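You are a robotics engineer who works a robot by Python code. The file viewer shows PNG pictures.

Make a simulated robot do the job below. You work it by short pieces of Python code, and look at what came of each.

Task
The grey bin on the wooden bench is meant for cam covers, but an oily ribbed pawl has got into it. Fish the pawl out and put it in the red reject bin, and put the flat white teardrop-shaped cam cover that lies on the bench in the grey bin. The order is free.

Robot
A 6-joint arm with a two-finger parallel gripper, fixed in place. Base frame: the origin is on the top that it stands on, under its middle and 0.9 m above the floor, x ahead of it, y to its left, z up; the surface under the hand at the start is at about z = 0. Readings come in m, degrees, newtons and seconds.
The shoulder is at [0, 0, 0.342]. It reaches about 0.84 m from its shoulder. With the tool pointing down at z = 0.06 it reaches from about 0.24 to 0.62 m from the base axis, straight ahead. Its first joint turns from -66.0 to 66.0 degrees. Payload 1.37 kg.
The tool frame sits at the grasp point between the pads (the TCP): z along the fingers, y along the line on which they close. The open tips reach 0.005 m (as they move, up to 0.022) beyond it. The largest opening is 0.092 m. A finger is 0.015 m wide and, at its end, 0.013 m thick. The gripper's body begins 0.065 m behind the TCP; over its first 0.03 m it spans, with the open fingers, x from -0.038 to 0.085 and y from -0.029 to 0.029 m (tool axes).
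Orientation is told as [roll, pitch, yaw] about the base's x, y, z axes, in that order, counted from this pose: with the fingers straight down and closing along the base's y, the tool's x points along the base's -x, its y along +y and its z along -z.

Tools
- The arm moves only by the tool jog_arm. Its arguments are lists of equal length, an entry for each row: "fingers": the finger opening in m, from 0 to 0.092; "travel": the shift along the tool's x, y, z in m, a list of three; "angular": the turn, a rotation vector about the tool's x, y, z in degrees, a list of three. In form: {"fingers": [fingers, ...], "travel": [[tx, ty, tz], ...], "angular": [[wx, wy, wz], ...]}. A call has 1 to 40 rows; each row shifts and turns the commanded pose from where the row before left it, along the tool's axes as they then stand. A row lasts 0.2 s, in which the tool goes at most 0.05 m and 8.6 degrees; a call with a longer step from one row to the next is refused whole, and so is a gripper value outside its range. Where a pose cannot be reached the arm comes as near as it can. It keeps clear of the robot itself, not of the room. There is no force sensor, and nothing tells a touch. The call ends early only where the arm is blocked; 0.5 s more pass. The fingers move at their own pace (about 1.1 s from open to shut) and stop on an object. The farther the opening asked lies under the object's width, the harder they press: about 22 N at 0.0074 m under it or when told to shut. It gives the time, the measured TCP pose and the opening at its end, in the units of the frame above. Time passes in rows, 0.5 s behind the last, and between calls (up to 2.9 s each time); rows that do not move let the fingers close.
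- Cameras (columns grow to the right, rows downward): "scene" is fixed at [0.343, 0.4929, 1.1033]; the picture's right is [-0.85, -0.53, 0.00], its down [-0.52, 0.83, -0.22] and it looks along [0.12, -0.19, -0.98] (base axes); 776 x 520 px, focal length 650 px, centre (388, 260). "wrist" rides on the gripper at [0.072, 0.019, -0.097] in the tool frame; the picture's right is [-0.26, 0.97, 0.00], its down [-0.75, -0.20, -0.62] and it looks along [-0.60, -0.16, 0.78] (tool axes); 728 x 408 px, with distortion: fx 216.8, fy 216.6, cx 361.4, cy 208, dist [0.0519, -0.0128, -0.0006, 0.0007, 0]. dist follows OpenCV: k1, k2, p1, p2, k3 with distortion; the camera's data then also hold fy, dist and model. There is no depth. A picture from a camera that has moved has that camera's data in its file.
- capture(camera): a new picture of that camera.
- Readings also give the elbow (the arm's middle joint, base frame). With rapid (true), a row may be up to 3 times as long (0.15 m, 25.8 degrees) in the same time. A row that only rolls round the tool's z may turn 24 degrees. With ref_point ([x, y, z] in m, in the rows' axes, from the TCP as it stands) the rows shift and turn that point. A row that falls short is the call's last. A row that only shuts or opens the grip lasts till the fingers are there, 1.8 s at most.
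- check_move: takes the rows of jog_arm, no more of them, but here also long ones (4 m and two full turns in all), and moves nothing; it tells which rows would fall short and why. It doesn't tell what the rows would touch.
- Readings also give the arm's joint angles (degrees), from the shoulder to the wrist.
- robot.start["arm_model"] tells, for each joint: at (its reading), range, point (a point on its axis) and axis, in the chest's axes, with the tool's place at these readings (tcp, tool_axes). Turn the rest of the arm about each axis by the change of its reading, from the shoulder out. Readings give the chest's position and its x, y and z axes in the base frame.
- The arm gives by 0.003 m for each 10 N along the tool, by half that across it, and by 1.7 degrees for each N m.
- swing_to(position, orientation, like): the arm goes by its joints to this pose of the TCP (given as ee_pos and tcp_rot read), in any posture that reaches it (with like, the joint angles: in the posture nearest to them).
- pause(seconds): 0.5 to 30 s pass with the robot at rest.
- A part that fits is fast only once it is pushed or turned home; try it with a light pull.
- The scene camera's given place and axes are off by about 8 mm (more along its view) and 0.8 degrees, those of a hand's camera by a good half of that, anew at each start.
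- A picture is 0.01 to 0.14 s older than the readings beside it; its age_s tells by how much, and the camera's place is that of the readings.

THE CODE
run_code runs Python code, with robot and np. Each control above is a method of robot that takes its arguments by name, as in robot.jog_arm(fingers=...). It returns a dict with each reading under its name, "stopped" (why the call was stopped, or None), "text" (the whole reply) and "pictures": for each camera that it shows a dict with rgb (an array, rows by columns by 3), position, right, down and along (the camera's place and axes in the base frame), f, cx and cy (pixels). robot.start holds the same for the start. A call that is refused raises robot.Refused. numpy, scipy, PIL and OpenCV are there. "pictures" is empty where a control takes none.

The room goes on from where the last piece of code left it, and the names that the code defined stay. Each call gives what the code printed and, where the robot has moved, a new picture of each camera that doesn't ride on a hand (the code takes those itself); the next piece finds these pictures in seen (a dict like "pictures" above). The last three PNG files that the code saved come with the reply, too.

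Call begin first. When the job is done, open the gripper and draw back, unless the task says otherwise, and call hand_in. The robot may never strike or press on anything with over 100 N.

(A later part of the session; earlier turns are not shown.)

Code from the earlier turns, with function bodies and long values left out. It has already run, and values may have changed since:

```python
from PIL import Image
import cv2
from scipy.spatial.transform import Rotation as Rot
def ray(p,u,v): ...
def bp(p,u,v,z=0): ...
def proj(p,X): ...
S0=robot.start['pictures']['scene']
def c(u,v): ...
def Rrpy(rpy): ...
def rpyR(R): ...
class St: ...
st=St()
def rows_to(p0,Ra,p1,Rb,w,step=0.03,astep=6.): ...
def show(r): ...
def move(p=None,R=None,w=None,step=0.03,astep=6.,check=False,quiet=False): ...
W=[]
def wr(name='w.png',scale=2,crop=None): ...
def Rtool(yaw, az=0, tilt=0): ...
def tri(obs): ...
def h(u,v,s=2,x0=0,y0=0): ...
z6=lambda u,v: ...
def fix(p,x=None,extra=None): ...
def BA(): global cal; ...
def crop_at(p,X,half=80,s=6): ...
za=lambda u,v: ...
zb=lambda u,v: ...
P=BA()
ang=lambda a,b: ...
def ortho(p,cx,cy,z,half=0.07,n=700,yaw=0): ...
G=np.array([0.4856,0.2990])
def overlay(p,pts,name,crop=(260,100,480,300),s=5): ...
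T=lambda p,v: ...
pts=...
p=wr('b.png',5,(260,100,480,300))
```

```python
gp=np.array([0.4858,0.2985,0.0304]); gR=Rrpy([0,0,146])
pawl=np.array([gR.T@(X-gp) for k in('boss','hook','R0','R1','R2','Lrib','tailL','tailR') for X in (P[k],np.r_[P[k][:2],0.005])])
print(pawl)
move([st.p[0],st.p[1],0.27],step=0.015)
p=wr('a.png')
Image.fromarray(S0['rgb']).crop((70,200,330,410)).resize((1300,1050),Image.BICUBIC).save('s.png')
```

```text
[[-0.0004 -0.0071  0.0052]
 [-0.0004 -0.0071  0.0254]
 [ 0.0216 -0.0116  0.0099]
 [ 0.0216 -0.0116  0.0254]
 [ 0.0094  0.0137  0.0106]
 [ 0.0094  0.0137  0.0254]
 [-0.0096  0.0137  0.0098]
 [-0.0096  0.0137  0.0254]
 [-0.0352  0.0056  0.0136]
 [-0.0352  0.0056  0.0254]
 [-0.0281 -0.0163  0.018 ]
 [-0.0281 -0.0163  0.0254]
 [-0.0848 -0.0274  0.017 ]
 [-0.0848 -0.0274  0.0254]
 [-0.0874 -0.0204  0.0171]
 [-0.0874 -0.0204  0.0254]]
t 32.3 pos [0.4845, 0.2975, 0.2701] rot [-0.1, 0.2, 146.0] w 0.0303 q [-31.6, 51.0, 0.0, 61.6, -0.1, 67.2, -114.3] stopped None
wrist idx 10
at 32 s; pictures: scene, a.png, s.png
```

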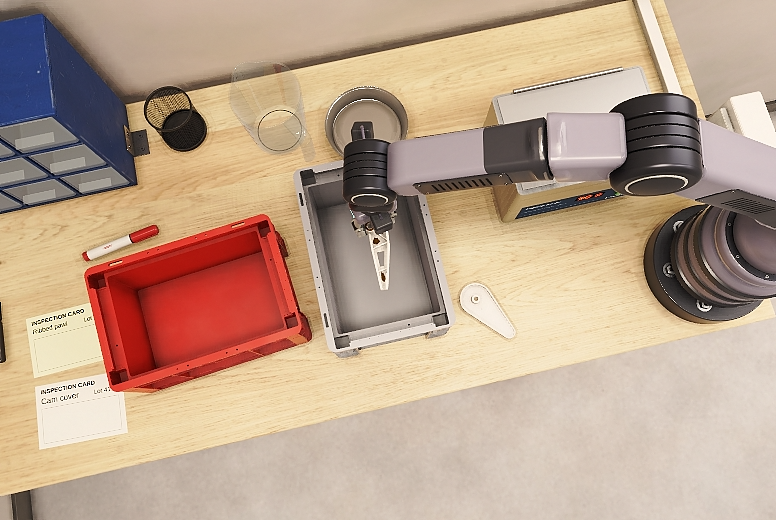

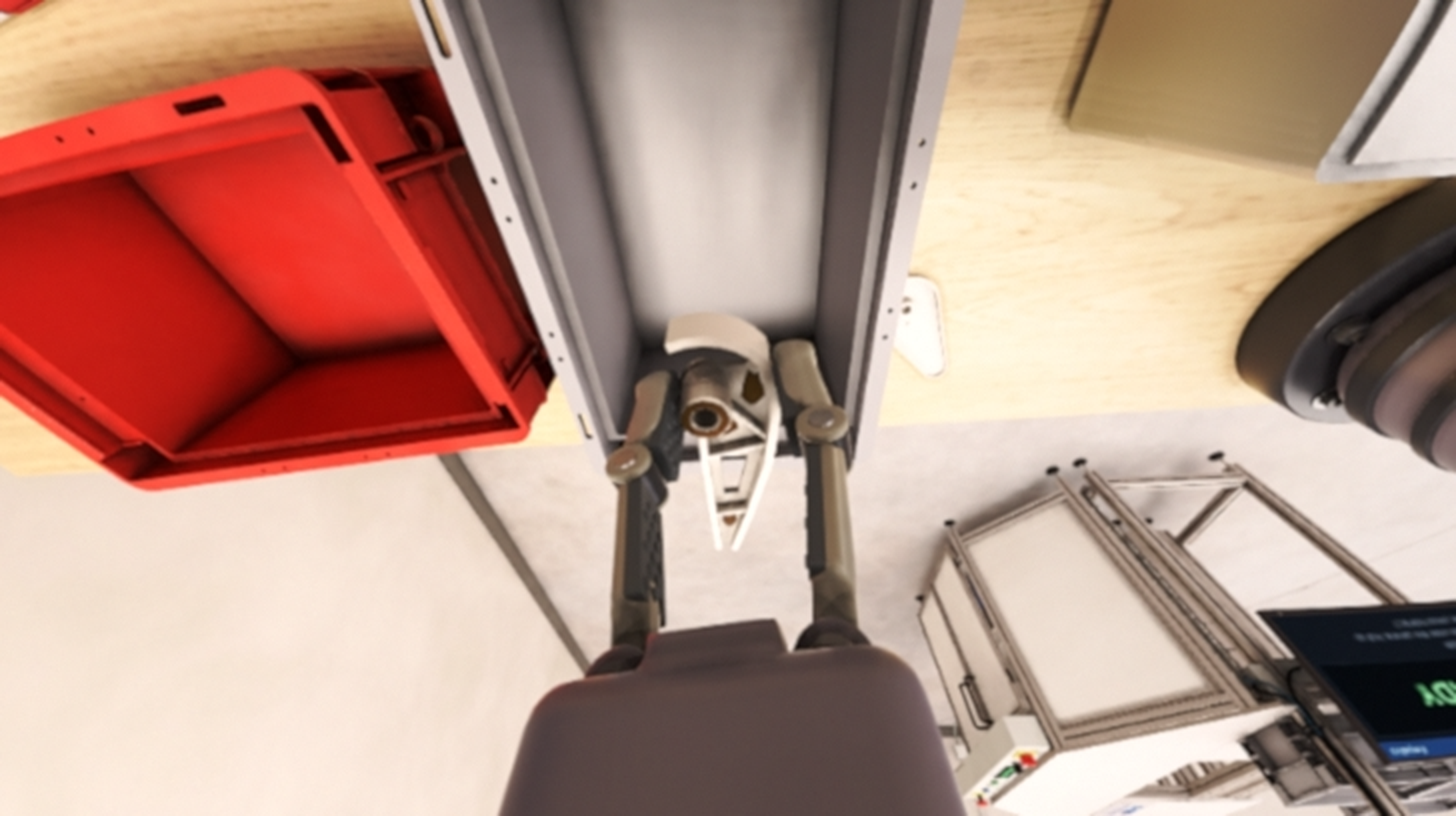

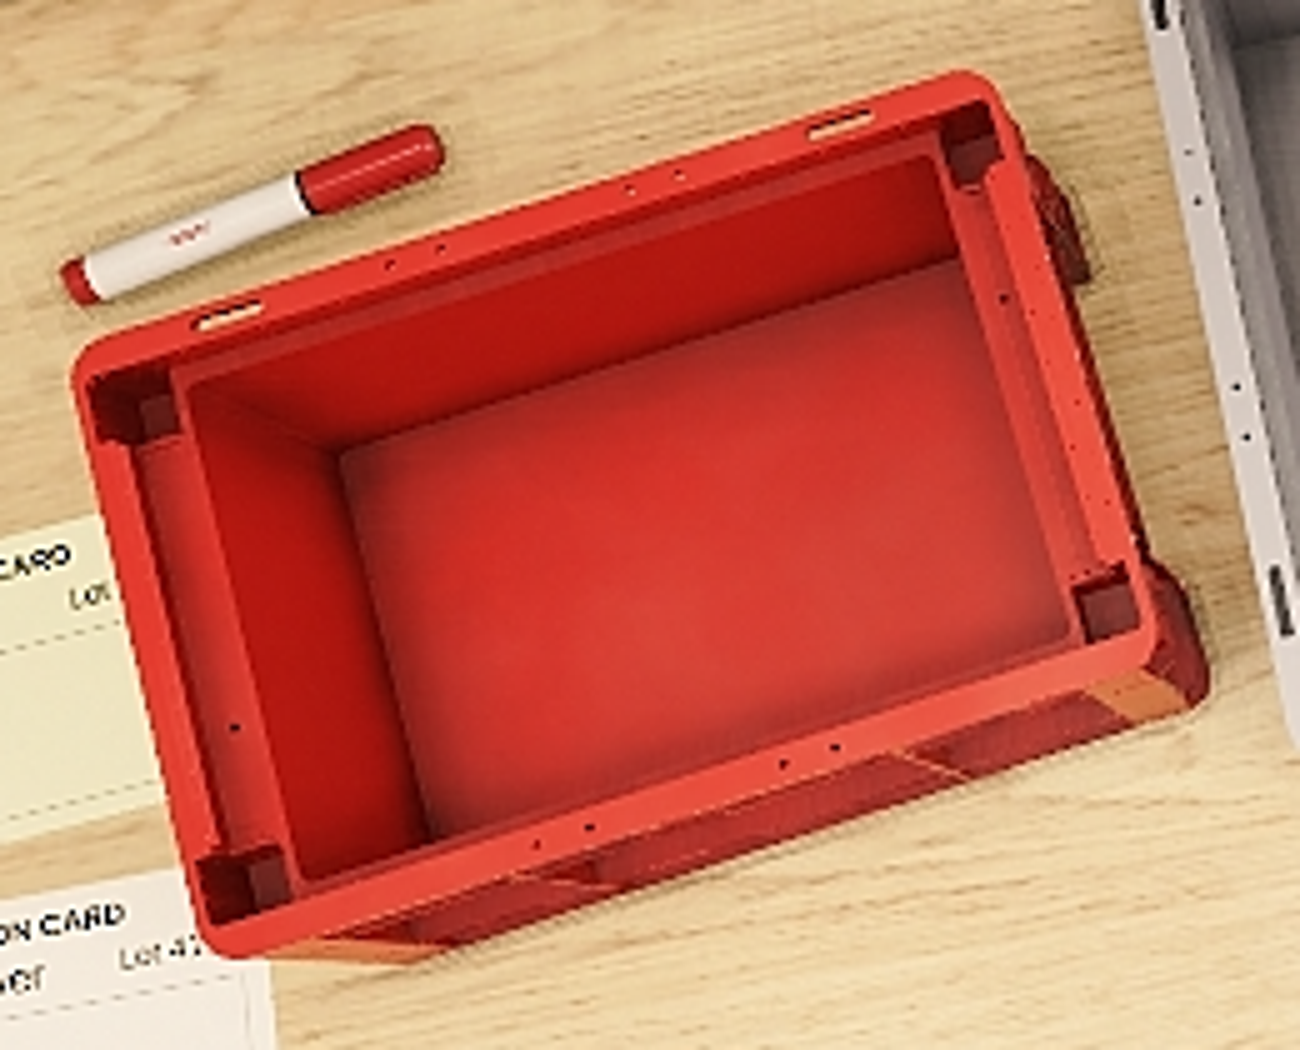

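```python
s5=lambda u,v:h(u,v,5,70,200); Sf=fix(S0)
holes=np.array([bp(Sf,*s5(*uv),0.1463) for uv in [(390,265),(440,249),(629,190),(679,175),(537,845),(589,828),(783,764),(835,748)]])
print(holes)
print(tri([(Sf,*s5(679,175)),(fix(W[10]),*h(91,131))]),tri([(Sf,*s5(629,190)),(fix(W[10]),*h(59,139))]))
RC=holes.mean(0)[:2]; d=holes[0]-holes[3]+holes[4]-holes[7]; RU=d[:2]/np.linalg.norm(d[:2]); RV=np.array([-RU[1],RU[0]])
print(RC,np.degrees(np.arctan2(RU[1],RU[0])))
loc=lambda X:np.stack([(X[...,:2]-RC)@RU,(X[...,:2]-RC)@RV,X[...,2]],-1)
for n,uv,z in [('in',(932,155),.132),('in',(1068,632),.132),('in',(190,385),.132),('rim in',(1045,380),.1463),('rim out',(1080,370),.1463),('fl',(340,455),.005)]:
    print(n,loc(bp(Sf,*s5(*uv),z)))
am=robot.start['arm_model']; CH=np.array([0,0,0.3424])
def fk(q):
    Tm=np.eye(4); pts=[]
    for i in range(7):
        a=np.array(am['axis'][i]); pt=np.array(am['point'][i])+CH
        pts.append(Tm[:3,:3]@pt+Tm[:3,3])
        if np.linalg.norm(a)<.5: continue
        Rj=Rot.from_rotvec(a/np.linalg.norm(a)*np.radians(q[i]-am['at'][i])).as_matrix()
        M=np.eye(4); M[:3,:3]=Rj; M[:3,3]=pt-Rj@pt; Tm=Tm@M
    return Tm[:3,:3]@(np.array(am['tcp'])+CH)+Tm[:3,3],Tm[:3,:3]@np.array(am['tool_axes']).T,np.array(pts)
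print(fk(st.last['joint angles'])[0],st.last['ee_pos'])
def box(x,y,z,n=(5,5,5)):
    return np.stack(np.meshgrid(np.linspace(*x,n[0]),np.linspace(*y,n[1]),np.linspace(*z,n[2])),-1).reshape(-1,3)
def cyl(r,z0,z1):
    return np.array([[r*np.cos(a),r*np.sin(a),z] for a in np.linspace(0,2*np.pi,24,endpoint=False) for z in np.linspace(z0,z1,10)])
grip=np.vstack([box((-.011,.011),(-.042,.042),(-.065,0.022),(2,5,10)),box((-.038,.085),(-.03,.03),(-.095,-.065),(8,5,7)),box((.03,.10),(-.01,.045),(-.125,-.075)),cyl(0.048,-.194,-.095)])
def sdbox(L,lo,hi):
    d=np.maximum(np.array(lo)-L,L-np.array(hi)); return np.linalg.norm(np.maximum(d,0),axis=1)+np.minimum(d.max(1),0)
def clear(X):
    L=loc(X); L=np.c_[np.abs(L[:,:2]),L[:,2]]
    return min(sdbox(L,(.121,-1,-1),(.15,.1,.133)).min(),sdbox(L,(.136,-1,-1),(.15,.1,.147)).min(),sdbox(L,(-1,.08,-1),(.15,.1,.133)).min(),sdbox(L,(-1,.087,-1),(.15,.1,.147)).min())
from scipy.optimize import minimize
com=np.array([-0.02,-0.003,0.018])
def pose(x): return x[:3],Rot.from_rotvec(x[3:]).as_matrix()@Rref
def cons(x):
    p,R=pose(x); Pw=p+pawl@R.T; L=loc(Pw)
    return np.r_[0.638-np.linalg.norm(p-0.1940*R[:,2]-CH),clear(p+grip@R.T)-0.008,0.113-np.abs(L[:,0]),0.072-np.abs(L[:,1])]
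sols=[]
for yaw in (130,160,190,215,250,280):
    Rref=Rtool(yaw,37,48)
    f=lambda x:(lambda p,R:(p+pawl@R.T)[:,2].min()+(p+R@com)[2])(*pose(x))
    s=minimize(f,np.r_[0.62,0.47,0.17,0,0,0],constraints={'type':'ineq','fun':cons},method='SLSQP',options={'maxiter':200})
    p_,R_=pose(s.x); sols.append((p_,R_))
    print(yaw,s.success,p_,loc(p_),'z',R_[:,2],'x',R_[:,0],'low',(p_+pawl@R_.T)[:,2].min().round(3),'com',(p_+R_@com)[2].round(3),cons(s.x)[:2])
```

```text
[[0.7744 0.501  0.1463]
 [0.7644 0.4887 0.1463]
 [0.7264 0.4421 0.1463]
 [0.7162 0.4298 0.1463]
 [0.6306 0.6188 0.1463]
 [0.6206 0.6065 0.1463]
 [0.5831 0.5601 0.1463]
 [0.5728 0.5479 0.1463]]
(array([0.7169, 0.4293, 0.1481]), [0.0015, 0.0015]) (array([0.727 , 0.4415, 0.1485]), [0.0015, 0.0015])
[0.6736 0.5244] 50.76937711756226
in [-0.1209 -0.0791  0.132 ]
in [-0.1196  0.079   0.132 ]
in [ 0.1178 -0.0798  0.132 ]
rim in [-0.1362  0.0049  0.1463]
rim out [-0.1472  0.0053  0.1463]
fl [ 0.1191 -0.08    0.005 ]
[0.4857 0.2984 0.2701] [0.4845, 0.2975, 0.2701]
130 True [0.6315 0.4734 0.1589] [-0.066   0.0004  0.1589] z [ 0.8143  0.2803 -0.5083] x [ 0.4905 -0.8006  0.3442] low 0.129 com 0.145 [-0.  0.]
160 True [0.629  0.4478 0.1661] [-0.0875 -0.014   0.1661] z [ 0.9182  0.0391 -0.3942] x [ 0.3953 -0.1518  0.9059] low 0.08 com 0.141 [-0. -0.]
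190 True [0.6245 0.4677 0.1461] [-0.0749  0.0022  0.1461] z [ 0.6097  0.4408 -0.6588] x [ 0.7369 -0.0089  0.676 ] low 0.077 com 0.122 [ 0. -0.]
215 True [0.6076 0.4637 0.1498] [-0.0887  0.0127  0.1498] z [ 0.7874  0.255  -0.5612] x [0.5385 0.1585 0.8276] low 0.064 com 0.123 [ 0.0171 -0.    ]
250 True [0.6004 0.524  0.195 ] [-0.0465  0.0564  0.195 ] z [ 0.7361  0.4211 -0.5299] x [0.0799 0.7233 0.6858] low 0.11 com 0.17 [-0.      0.0014]
280 True [0.6017 0.494  0.149 ] [-0.0689  0.0365  0.149 ] z [ 0.5878  0.4509 -0.6716] x [-0.2918  0.8925  0.3439] low 0.085 com 0.128 [-0. -0.]
at 32 s; pictures: none, as the robot has not moved
```

```python
from scipy.optimize import differential_evolution
def pose2(x):
    u,v,z,az,tilt,yaw=x
    return np.r_[RC+u*RU+v*RV,z],Rtool(yaw,az,tilt)
def cost(x,wl=1,wc=1):
    p,R=pose2(x); Pw=p+pawl@R.T; L=loc(Pw)
    g=np.r_[0.640-np.linalg.norm(p-0.1940*R[:,2]-CH),clear(p+grip@R.T)-0.007,0.113-np.abs(L[:,0]),0.072-np.abs(L[:,1])]
    return wl*Pw[:,2].min()+wc*(p+R@com)[2]+20*np.maximum(-g,0).sum()
for yb in ((100,170),(170,260),(260,330)):
    s=differential_evolution(cost,[(-.11,0),(-.06,.06),(.08,.2),(10,80),(25,70),yb],seed=1,maxiter=120,popsize=12,tol=1e-4,polish=False)
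    p_,R_=pose2(s.x); print(s.x,p_,'low',(p_+pawl@R_.T)[:,2].min().round(3),'com',(p_+R_@com)[2].round(3),s.fun)
```

```text
[ -0.0792   0.0137   0.1556  10.1244  55.8374 169.9735] [0.6128 0.4717 0.1556] low 0.079 com 0.131 0.21008855819983602
[ -0.08     0.0226   0.1362  24.6284  45.9767 202.8467] [0.6054 0.4767 0.1362] low 0.056 com 0.109 0.16563771582900155
[ -0.0756   0.0266   0.1477  62.1614  53.1719 264.8032] [0.6051 0.4826 0.1477] low 0.061 com 0.121 0.1826767621638402
at 32 s; pictures: none, as the robot has not moved
```

```python
pF,RF=pose2([-0.079,0.020,0.138,27,46.5,203])
print(pF,np.linalg.norm(pF-0.194*RF[:,2]-CH),clear(pF+grip@RF.T),clear(pF+pawl@RF.T),(pF+pawl@RF.T)[:,2].min())
pA=np.r_[pF[:2]-0.0*RU,0.27]
for z in np.linspace(0.27,0.138,8):
    q=np.r_[pF[:2],z]; print(round(z,3),np.linalg.norm(q-0.194*RF[:,2]-CH).round(4),clear(q+grip@RF.T).round(4),clear(q+pawl@RF.T).round(4))
print(move(pA,RF,check=True,step=0.015,astep=4))
print(move(pF,RF,check=True,step=0.015,astep=4))
```

```text
[0.6081 0.4758 0.138 ] 0.6385253878206855 0.007667093881928783 0.009990823479203478 0.05832324465490056
0.27 0.6375 0.107 0.0502
0.251 0.636 0.0892 0.034
0.232 0.635 0.0719 0.0225
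0.213 0.6346 0.0557 0.0119
0.195 0.6347 0.0417 0.01
0.176 0.6354 0.0327 0.01
0.157 0.6367 0.022 0.01
0.138 0.6385 0.0077 0.01
every row is in reach
every row is in reach
at 32 s; pictures: scene
```

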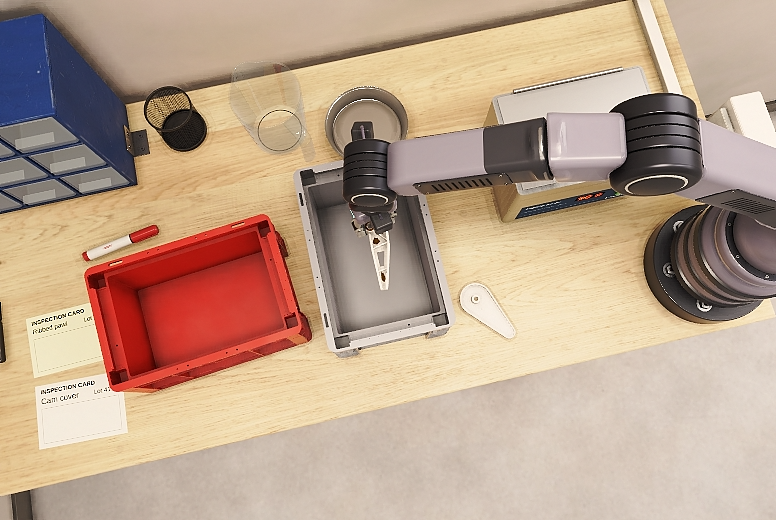

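```python
mid=[0.515,0.325,0.27]
print(move(mid,RF,check=True,step=0.015,astep=4))
r=move(mid,RF,step=0.015,astep=4)
p=wr('a.png')
if abs(r['width']-0.0303)<0.002 and not r['stopped']:
    move(pA,RF,step=0.012)
    p=wr('b.png')
```

```text
every row is in reach
t 36.3 pos [0.5135, 0.323, 0.2689] rot [-4.8, 44.7, -161.2] w 0.0303 q [-34.1, 41.0, 0.0, 96.5, -109.3, 6.1, -59.9] stopped None
wrist idx 11
t 39.8 pos [0.6108, 0.4704, 0.2665] rot [-5.0, 44.9, -161.0] w 0.0303 q [-40.2, 75.2, 0.0, 21.1, -15.5, 40.6, -153.0] stopped None
pos err [ 0.0027 -0.0054 -0.0035] t: 39.8
ee_pos: [0.6108, 0.4704, 0.2665]
tcp_rot: [-5.0, 44.9, -161.0]
width: 0.0303
joint angles: [-40.2, 75.2, 0.0, 21.1, -15.5, 40.6, -153.0]
elbow: [0.2703, 0.2295, 0.4041]
joints allow a turn about the tool's z of: [330.0, -20.0]
chest position: [0.0003, -0.0008, 0.3424]
chest axes: [[1.0, 0.0, 0.0], [0.0, 1.0, 0.0], [0.0, 0.0, 1.0]]
wrist idx 12
at 40 s; pictures: scene, a.png, b.png
```

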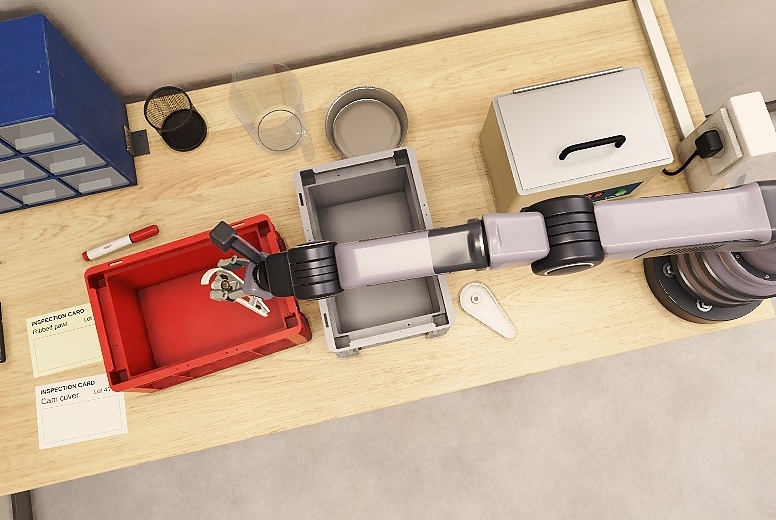

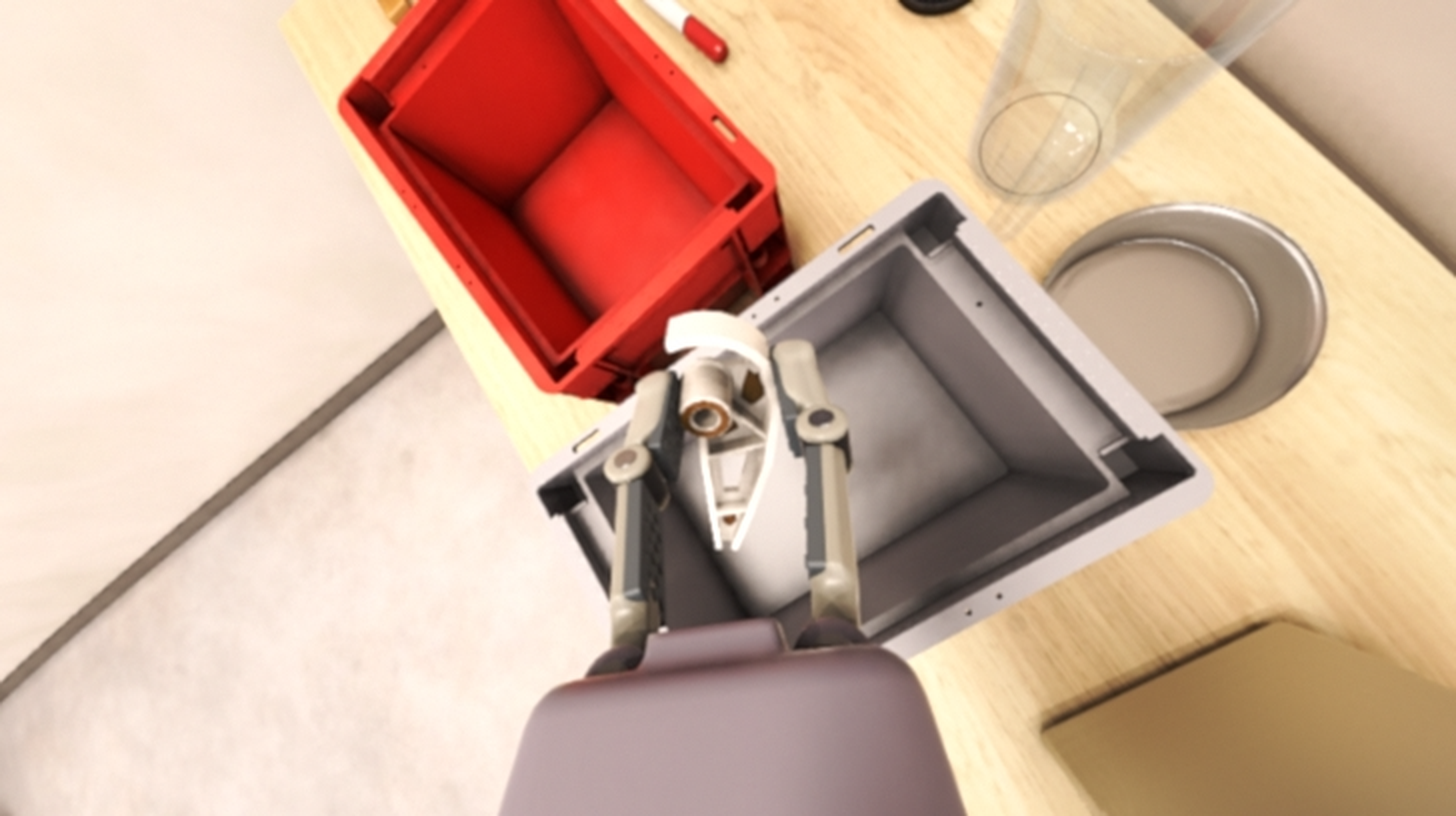

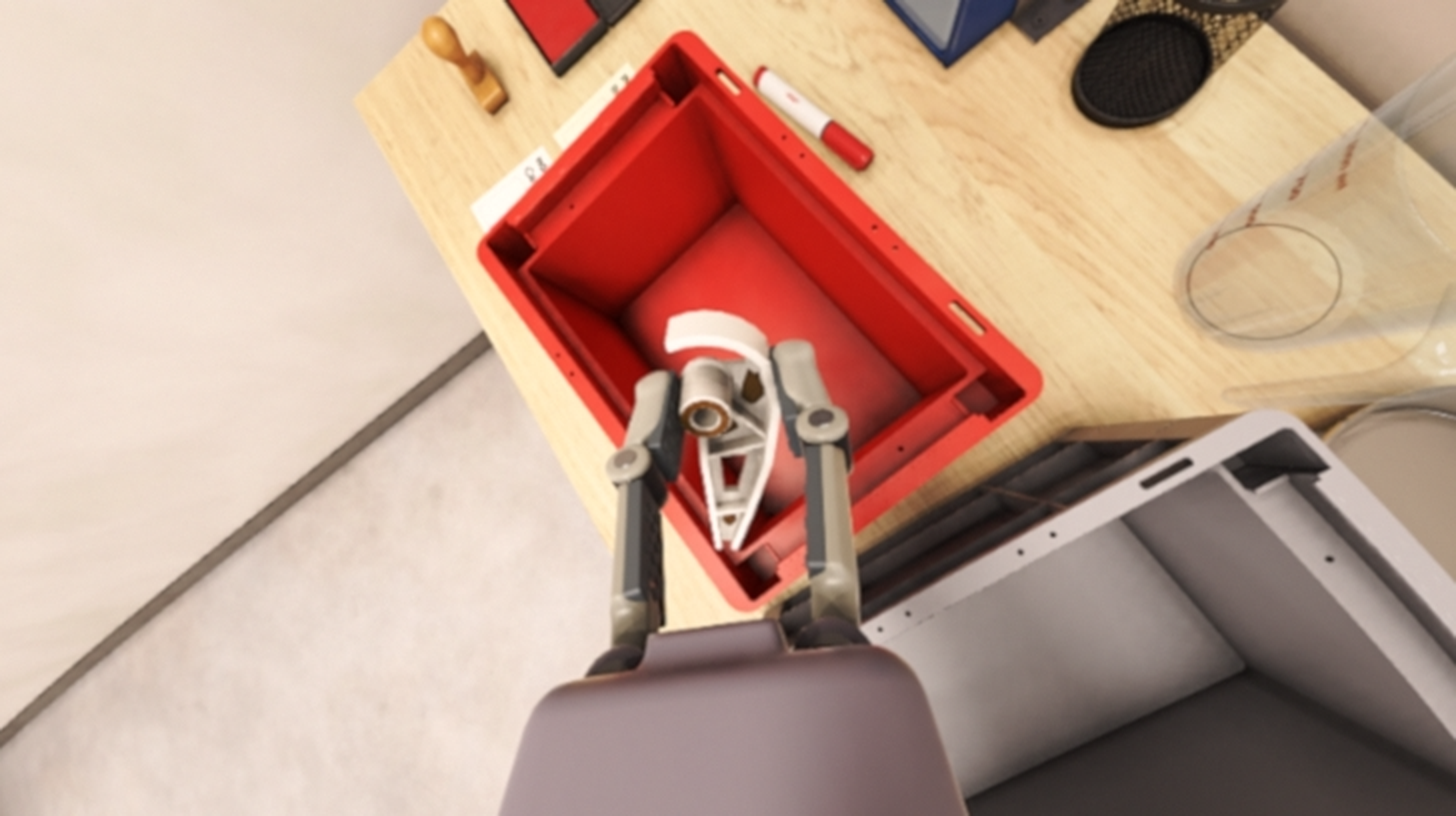

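```python
def sync():
    st.p=np.array(st.last['ee_pos']); st.R=Rrpy(st.last['tcp_rot'])
print(rpyR(RF)); sync()
r=move(np.r_[pF[:2],0.225],RF,step=0.008)
pm,Rm=np.array(r['ee_pos']),Rrpy(r['tcp_rot'])
print('clear',clear(pm+grip@Rm.T),clear(pm+pawl@Rm.T),loc(pm+pawl@Rm.T)[-4:])
p=wr('a.png')
def redpts():
    out=[]
    for (a,b,z) in((.121,.08,.133),(.136,.087,.147),(.148,.099,.147)):
        for t in np.linspace(-1,1,15):
            for U,V in((t*a,b),(t*a,-b),(a,t*b),(-a,t*b)): out.append(np.r_[RC+U*RU+V*RV,z])
    return out
overlay(p,redpts()+list(pm+pawl@Rm.T),'a.png',crop=(180,0,620,408),s=3)
sc=robot.capture(camera='scene')['pictures']['scene']
overlay(sc,list(pm+cyl(0.048,-.194,-.095)[::5]@Rm.T)+list(pm+box((-.038,.085),(-.03,.03),(-.095,-.065),(2,2,2))@Rm.T)+list(pm+pawl@Rm.T),'s.png',crop=(180,190,380,360),s=6)
```

```text
[  -4.2041   46.3531 -158.8005]
t 41.3 pos [0.6081, 0.4776, 0.2259] rot [-4.6, 46.1, -159.3] w 0.0303 q [-40.6, 76.3, 0.0, 27.5, -18.5, 32.1, -150.3] stopped None
clear 0.06585247339816556 0.018528212443269177 [[-0.1049  0.0701  0.1546]
 [-0.0993  0.0677  0.1488]
 [-0.1096  0.0647  0.1523]
 [-0.1041  0.0623  0.1465]]
wrist idx 13
at 41 s; pictures: scene, a.png, s.png
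```

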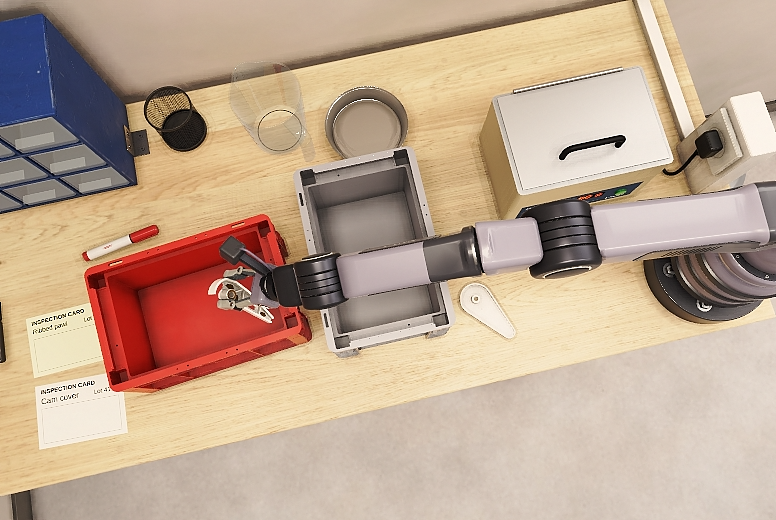

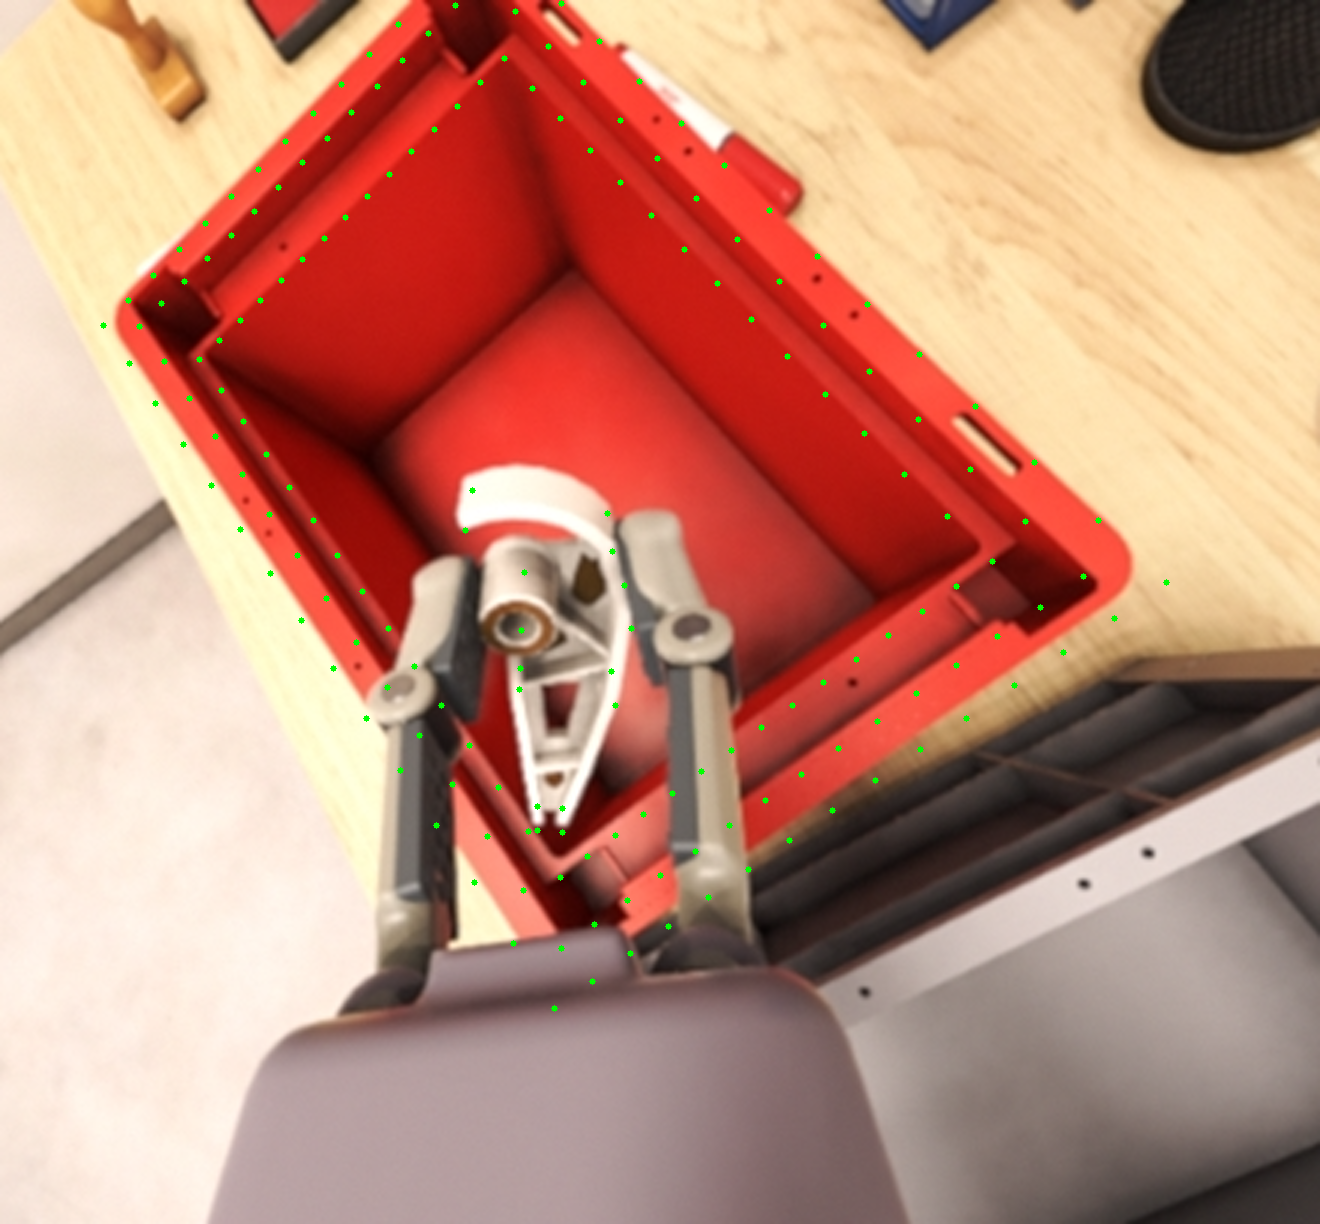

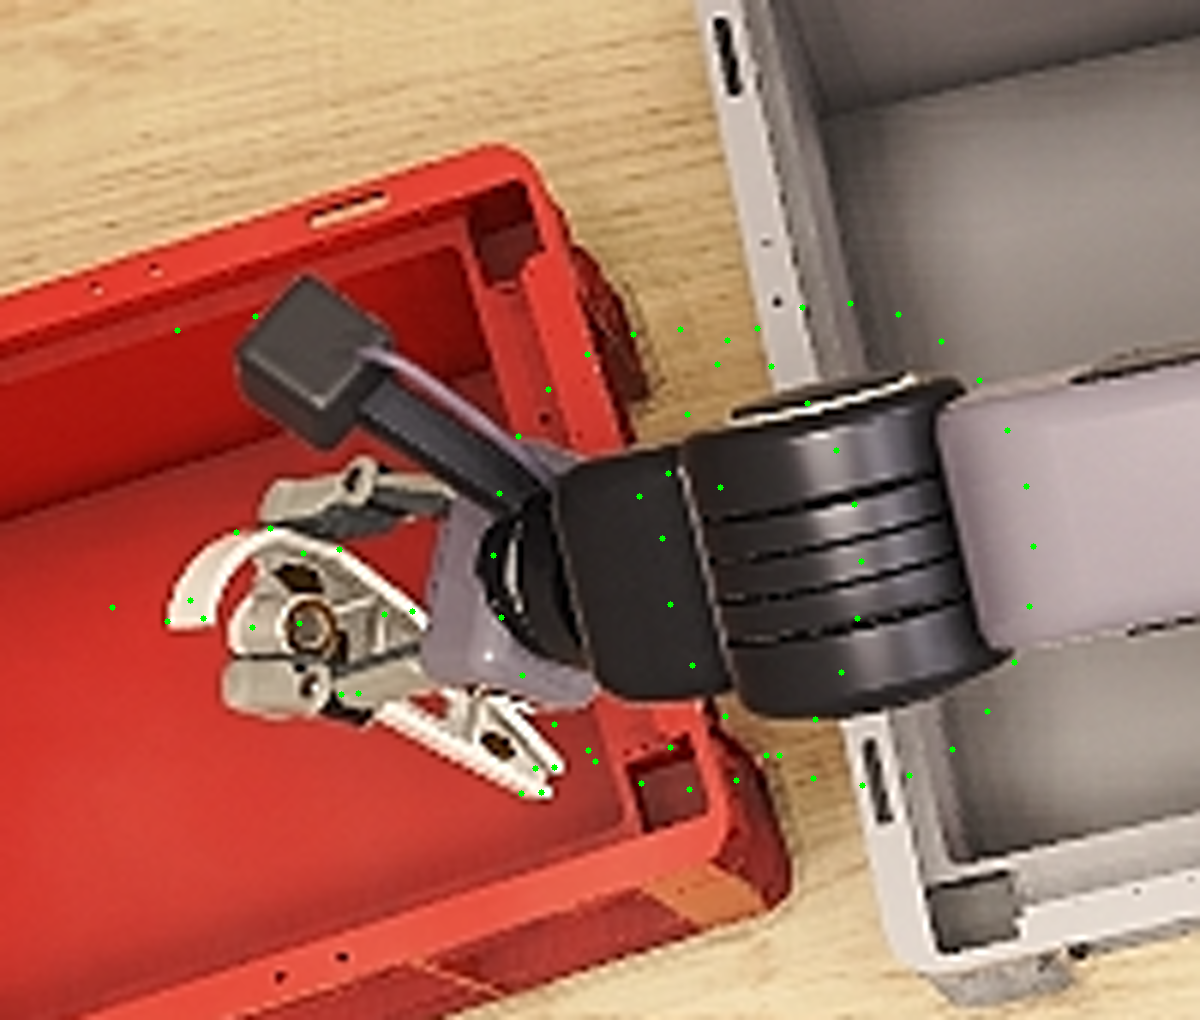

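```python
o3=lambda u,v:h(u,v,3,180,0); pw=fix(W[13])
hw=np.array([bp(pw,*o3(*uv),0.1463) for uv in [(656,119),(688,151),(817,279),(854,315),(246,500),(269,533),(358,666)]])
dd=loc(hw)-loc(holes[:7]); print(dd)
RC=RC+0.002*RU-0.0015*RV
grip=np.vstack([box((-.011,.011),(-.042,.042),(-.065,0.022),(2,5,10)),box((-.038,.03),(-.03,.03),(-.095,-.065),(8,7,13)),box((.03,.10),(-.01,.045),(-.125,-.065)),cyl(0.04,-.194,-.095)])
pF,RF=pose2([-0.079,0.018,0.138,27,46.5,203])
print(pF,np.linalg.norm(pF-0.194*RF[:,2]-CH),clear(pF+grip@RF.T),clear(pF+pawl@RF.T),(pF+pawl@RF.T)[:,2].min())
print(move(pF,RF,check=True,step=0.008))
sync()
r=move(np.r_[pF[:2],0.17],RF,step=0.007)
pm,Rm=np.array(r['ee_pos']),Rrpy(r['tcp_rot'])
print('clear',clear(pm+grip@Rm.T),clear(pm+pawl@Rm.T),loc(pm+pawl@Rm.T)[-4:])
p=wr('a.png')
```

```text
[[ 0.0042 -0.0022  0.    ]
 [ 0.0039 -0.0021  0.    ]
 [ 0.0039 -0.002   0.    ]
 [ 0.004  -0.0022  0.    ]
 [ 0.0039 -0.0016  0.    ]
 [ 0.0037 -0.0017  0.    ]
 [ 0.0033 -0.0011  0.    ]]
[0.6121 0.4751 0.138 ] 0.6411100939475832 0.007739970808368024 0.009990823479203478 0.05832324465490056
every row is in reach
t 43.6 pos [0.6128, 0.4745, 0.1681] rot [-3.5, 46.9, -158.3] w 0.0303 q [-40.2, 82.0, 0.0, 26.4, -22.1, 27.2, -147.3] stopped None
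clear 0.02986597789019616 0.010268638368547092 [[-0.1061  0.0646  0.0957]
 [-0.1005  0.0621  0.09  ]
 [-0.1107  0.0592  0.0935]
 [-0.1052  0.0567  0.0878]]
wrist idx 14
at 44 s; pictures: scene, a.png
```

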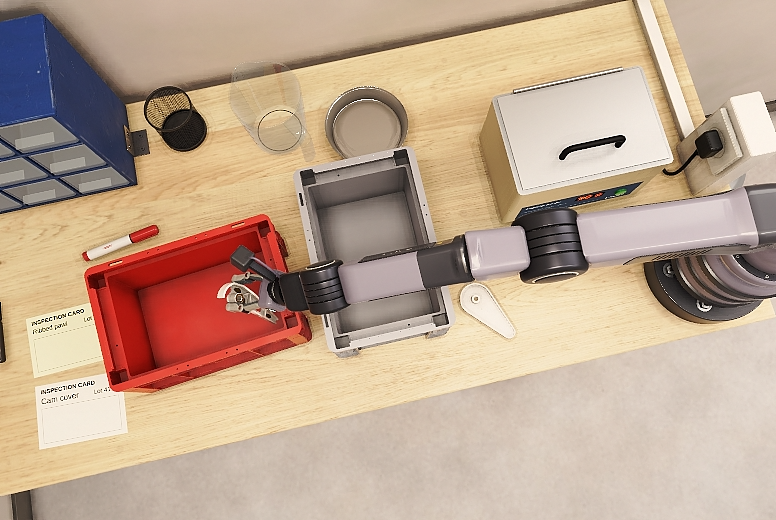

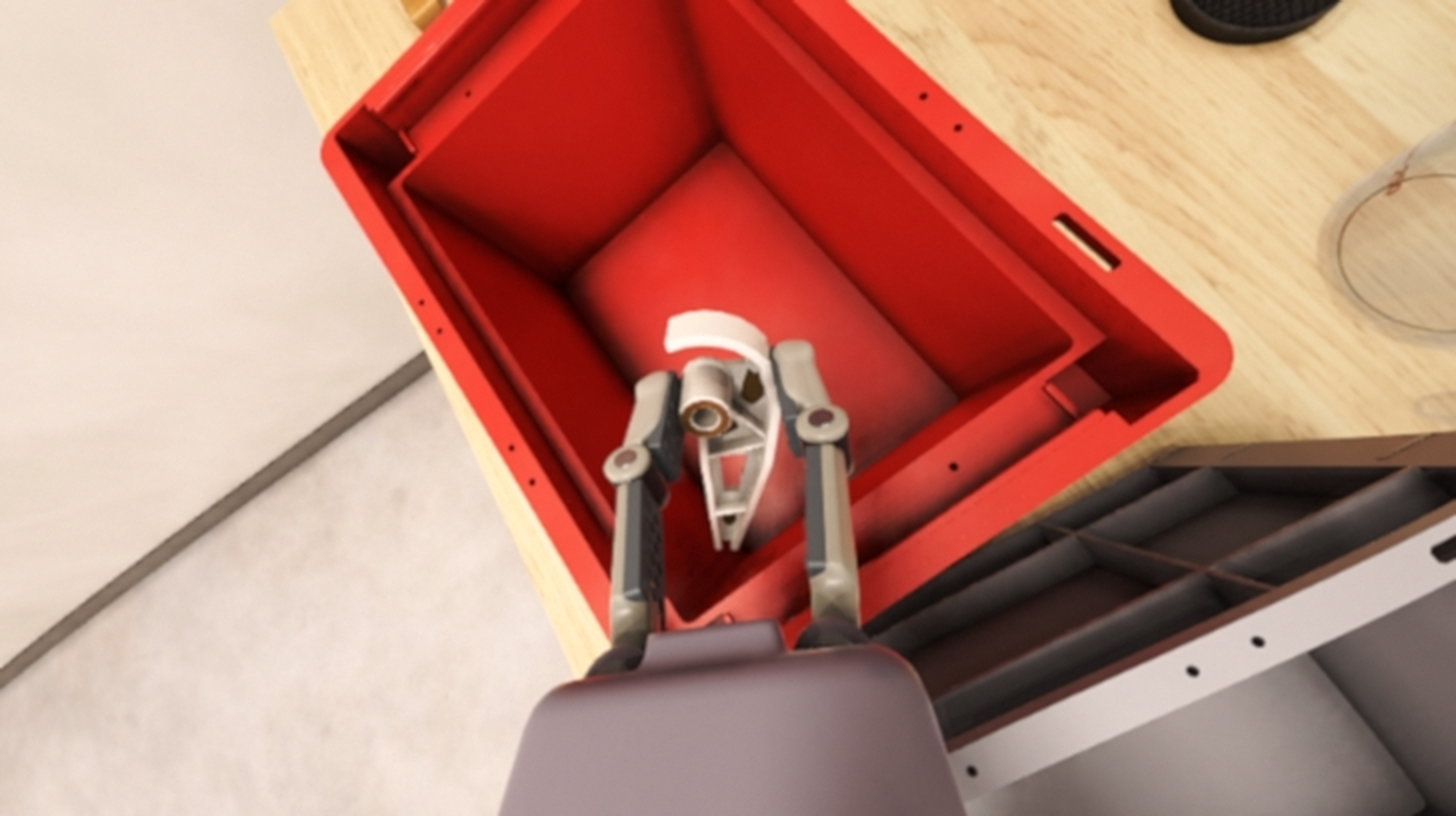

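```python
tgt=st.p+[0,0,-0.030]
print(move(tgt,check=True,step=0.005))
r=move(tgt,step=0.005)
pm,Rm=np.array(r['ee_pos']),Rrpy(r['tcp_rot'])
print('clear',clear(pm+grip@Rm.T),clear(pm+pawl@Rm.T),loc(pm+pawl@Rm.T)[-4:])
p=wr('a.png')
```

```text
every row is in reach
t 45.1 pos [0.6115, 0.4722, 0.1382] rot [-3.5, 46.9, -158.3] w 0.0303 q [-40.2, 85.9, 0.0, 23.8, -23.1, 26.0, -146.3] stopped None
clear 0.007393580455371791 0.007664866824694319 [[-0.1087  0.0641  0.0658]
 [-0.1031  0.0616  0.0601]
 [-0.1133  0.0587  0.0636]
 [-0.1078  0.0562  0.0579]]
wrist idx 15
at 45 s; pictures: scene, a.png
```

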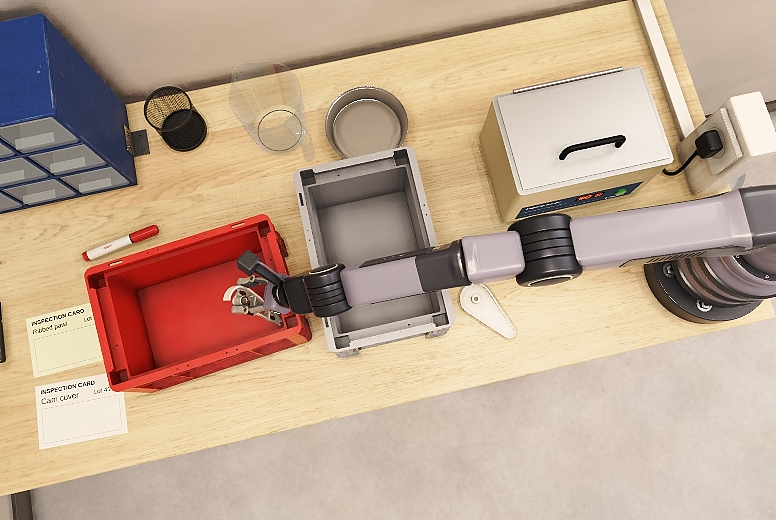

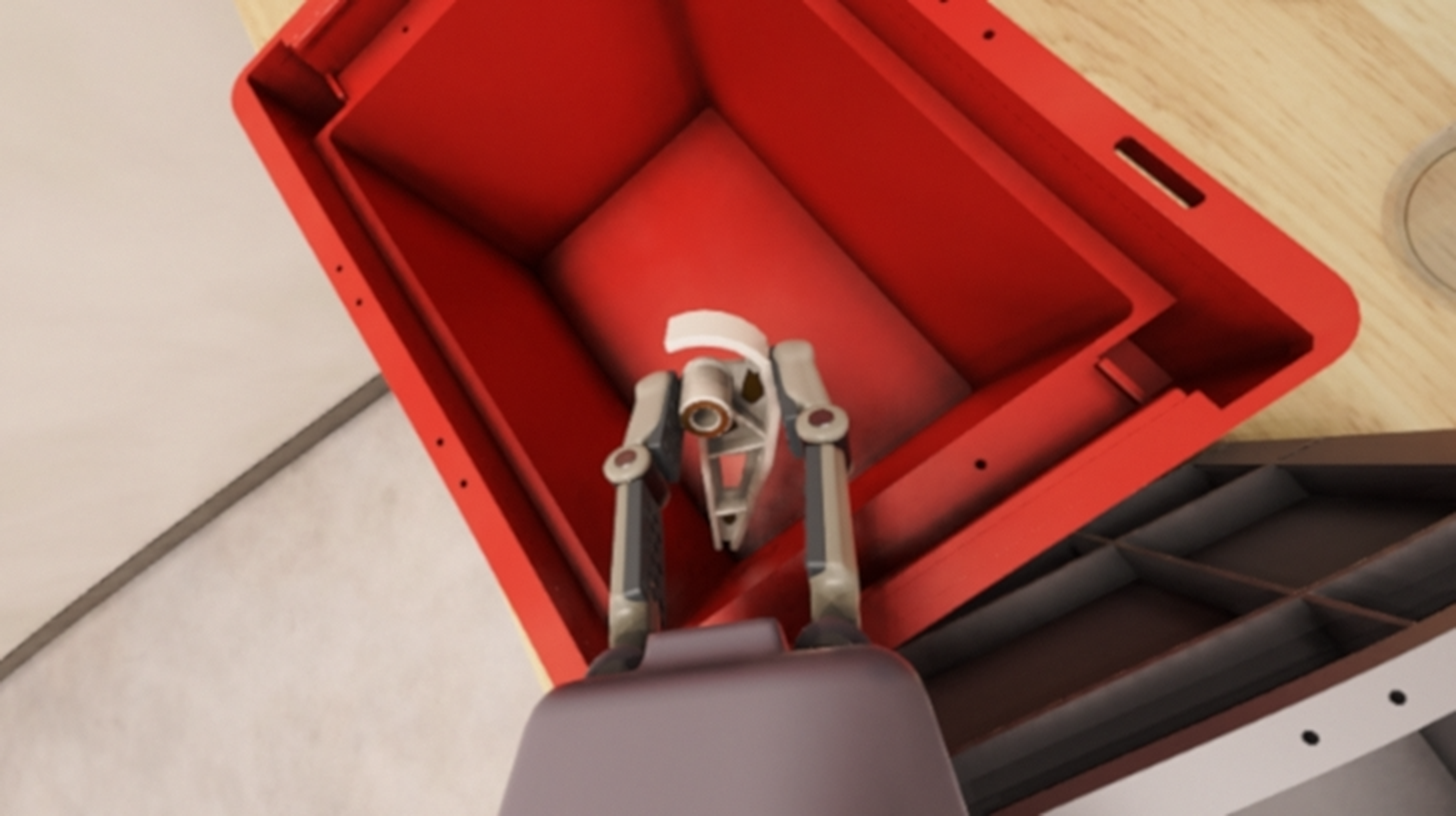

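```python
move(w=0.027)
move(w=0.034)
move(w=0.048)
robot.pause(seconds=1)
p=wr('a.png')
```

```text
t 45.7 pos [0.611, 0.4742, 0.1402] rot [-3.5, 46.9, -158.3] w 0.0303 q [-40.2, 85.7, 0.0, 24.0, -23.1, 26.0, -146.3] stopped None
t 46.3 pos [0.6111, 0.4743, 0.1399] rot [-3.5, 46.8, -158.3] w 0.0335 q [-40.2, 85.8, 0.0, 23.8, -23.1, 26.1, -146.3] stopped None
t 47.1 pos [0.611, 0.4743, 0.1399] rot [-3.6, 46.8, -158.3] w 0.0478 q [-40.2, 85.8, 0.0, 23.8, -23.1, 26.1, -146.3] stopped None
wrist idx 16
at 48 s; pictures: scene, a.png
```

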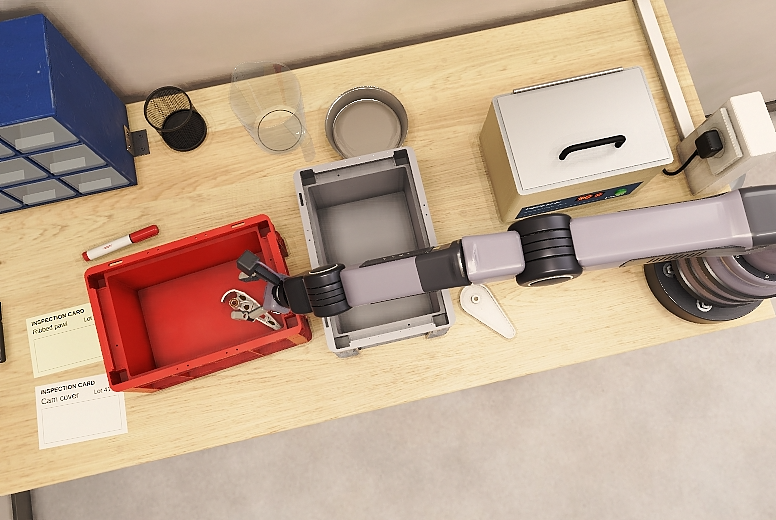

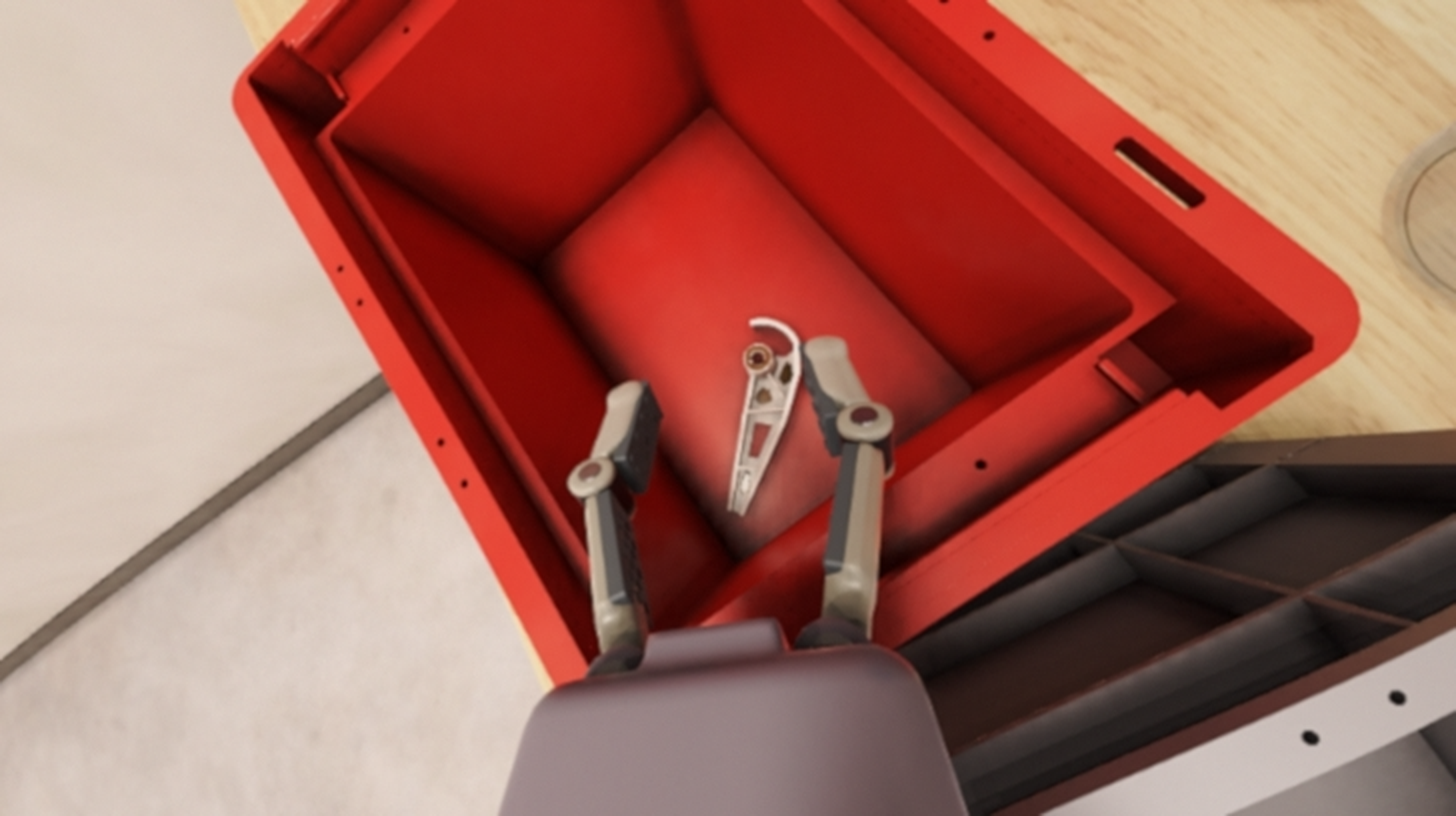

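```python
move(st.p+[-0.003,-0.003,0.13],step=0.015)
move([0.485,0.30,0.28],Rtool(146),step=0.02,astep=5)
sync()
move([0.36,0.27,0.28],Rtool(60),step=0.02,astep=6)
tp=[0.285,0.262,0.22]; print(move(tp,Rtool(-15),check=True))
move(tp,Rtool(-15),w=0.075,step=0.02,astep=6)
p=wr('a.png')
```

```text
t 50.4 pos [0.6087, 0.4713, 0.2705] rot [-3.6, 46.7, -158.3] w 0.0478 q [-40.3, 71.4, 0.0, 29.7, -17.9, 34.0, -152.2] stopped None
t 53.7 pos [0.4836, 0.2991, 0.2788] rot [-0.4, 0.4, 146.3] w 0.0478 q [-31.7, 50.1, 0.0, 61.6, -0.2, 67.8, -114.5] stopped None
t 57.2 pos [0.361, 0.2702, 0.2798] rot [-0.1, 0.3, 60.1] w 0.0478 q [-36.8, 31.9, 0.0, 97.8, -0.1, 50.5, -23.1] stopped None
every row is in reach
t 60.2 pos [0.2853, 0.2624, 0.2205] rot [-0.1, 0.1, -14.9] w 0.0749 q [-42.5, 30.7, 0.0, 116.3, 0.0, 33.2, 57.4] stopped None
wrist idx 17
at 60 s; pictures: scene, a.png
```

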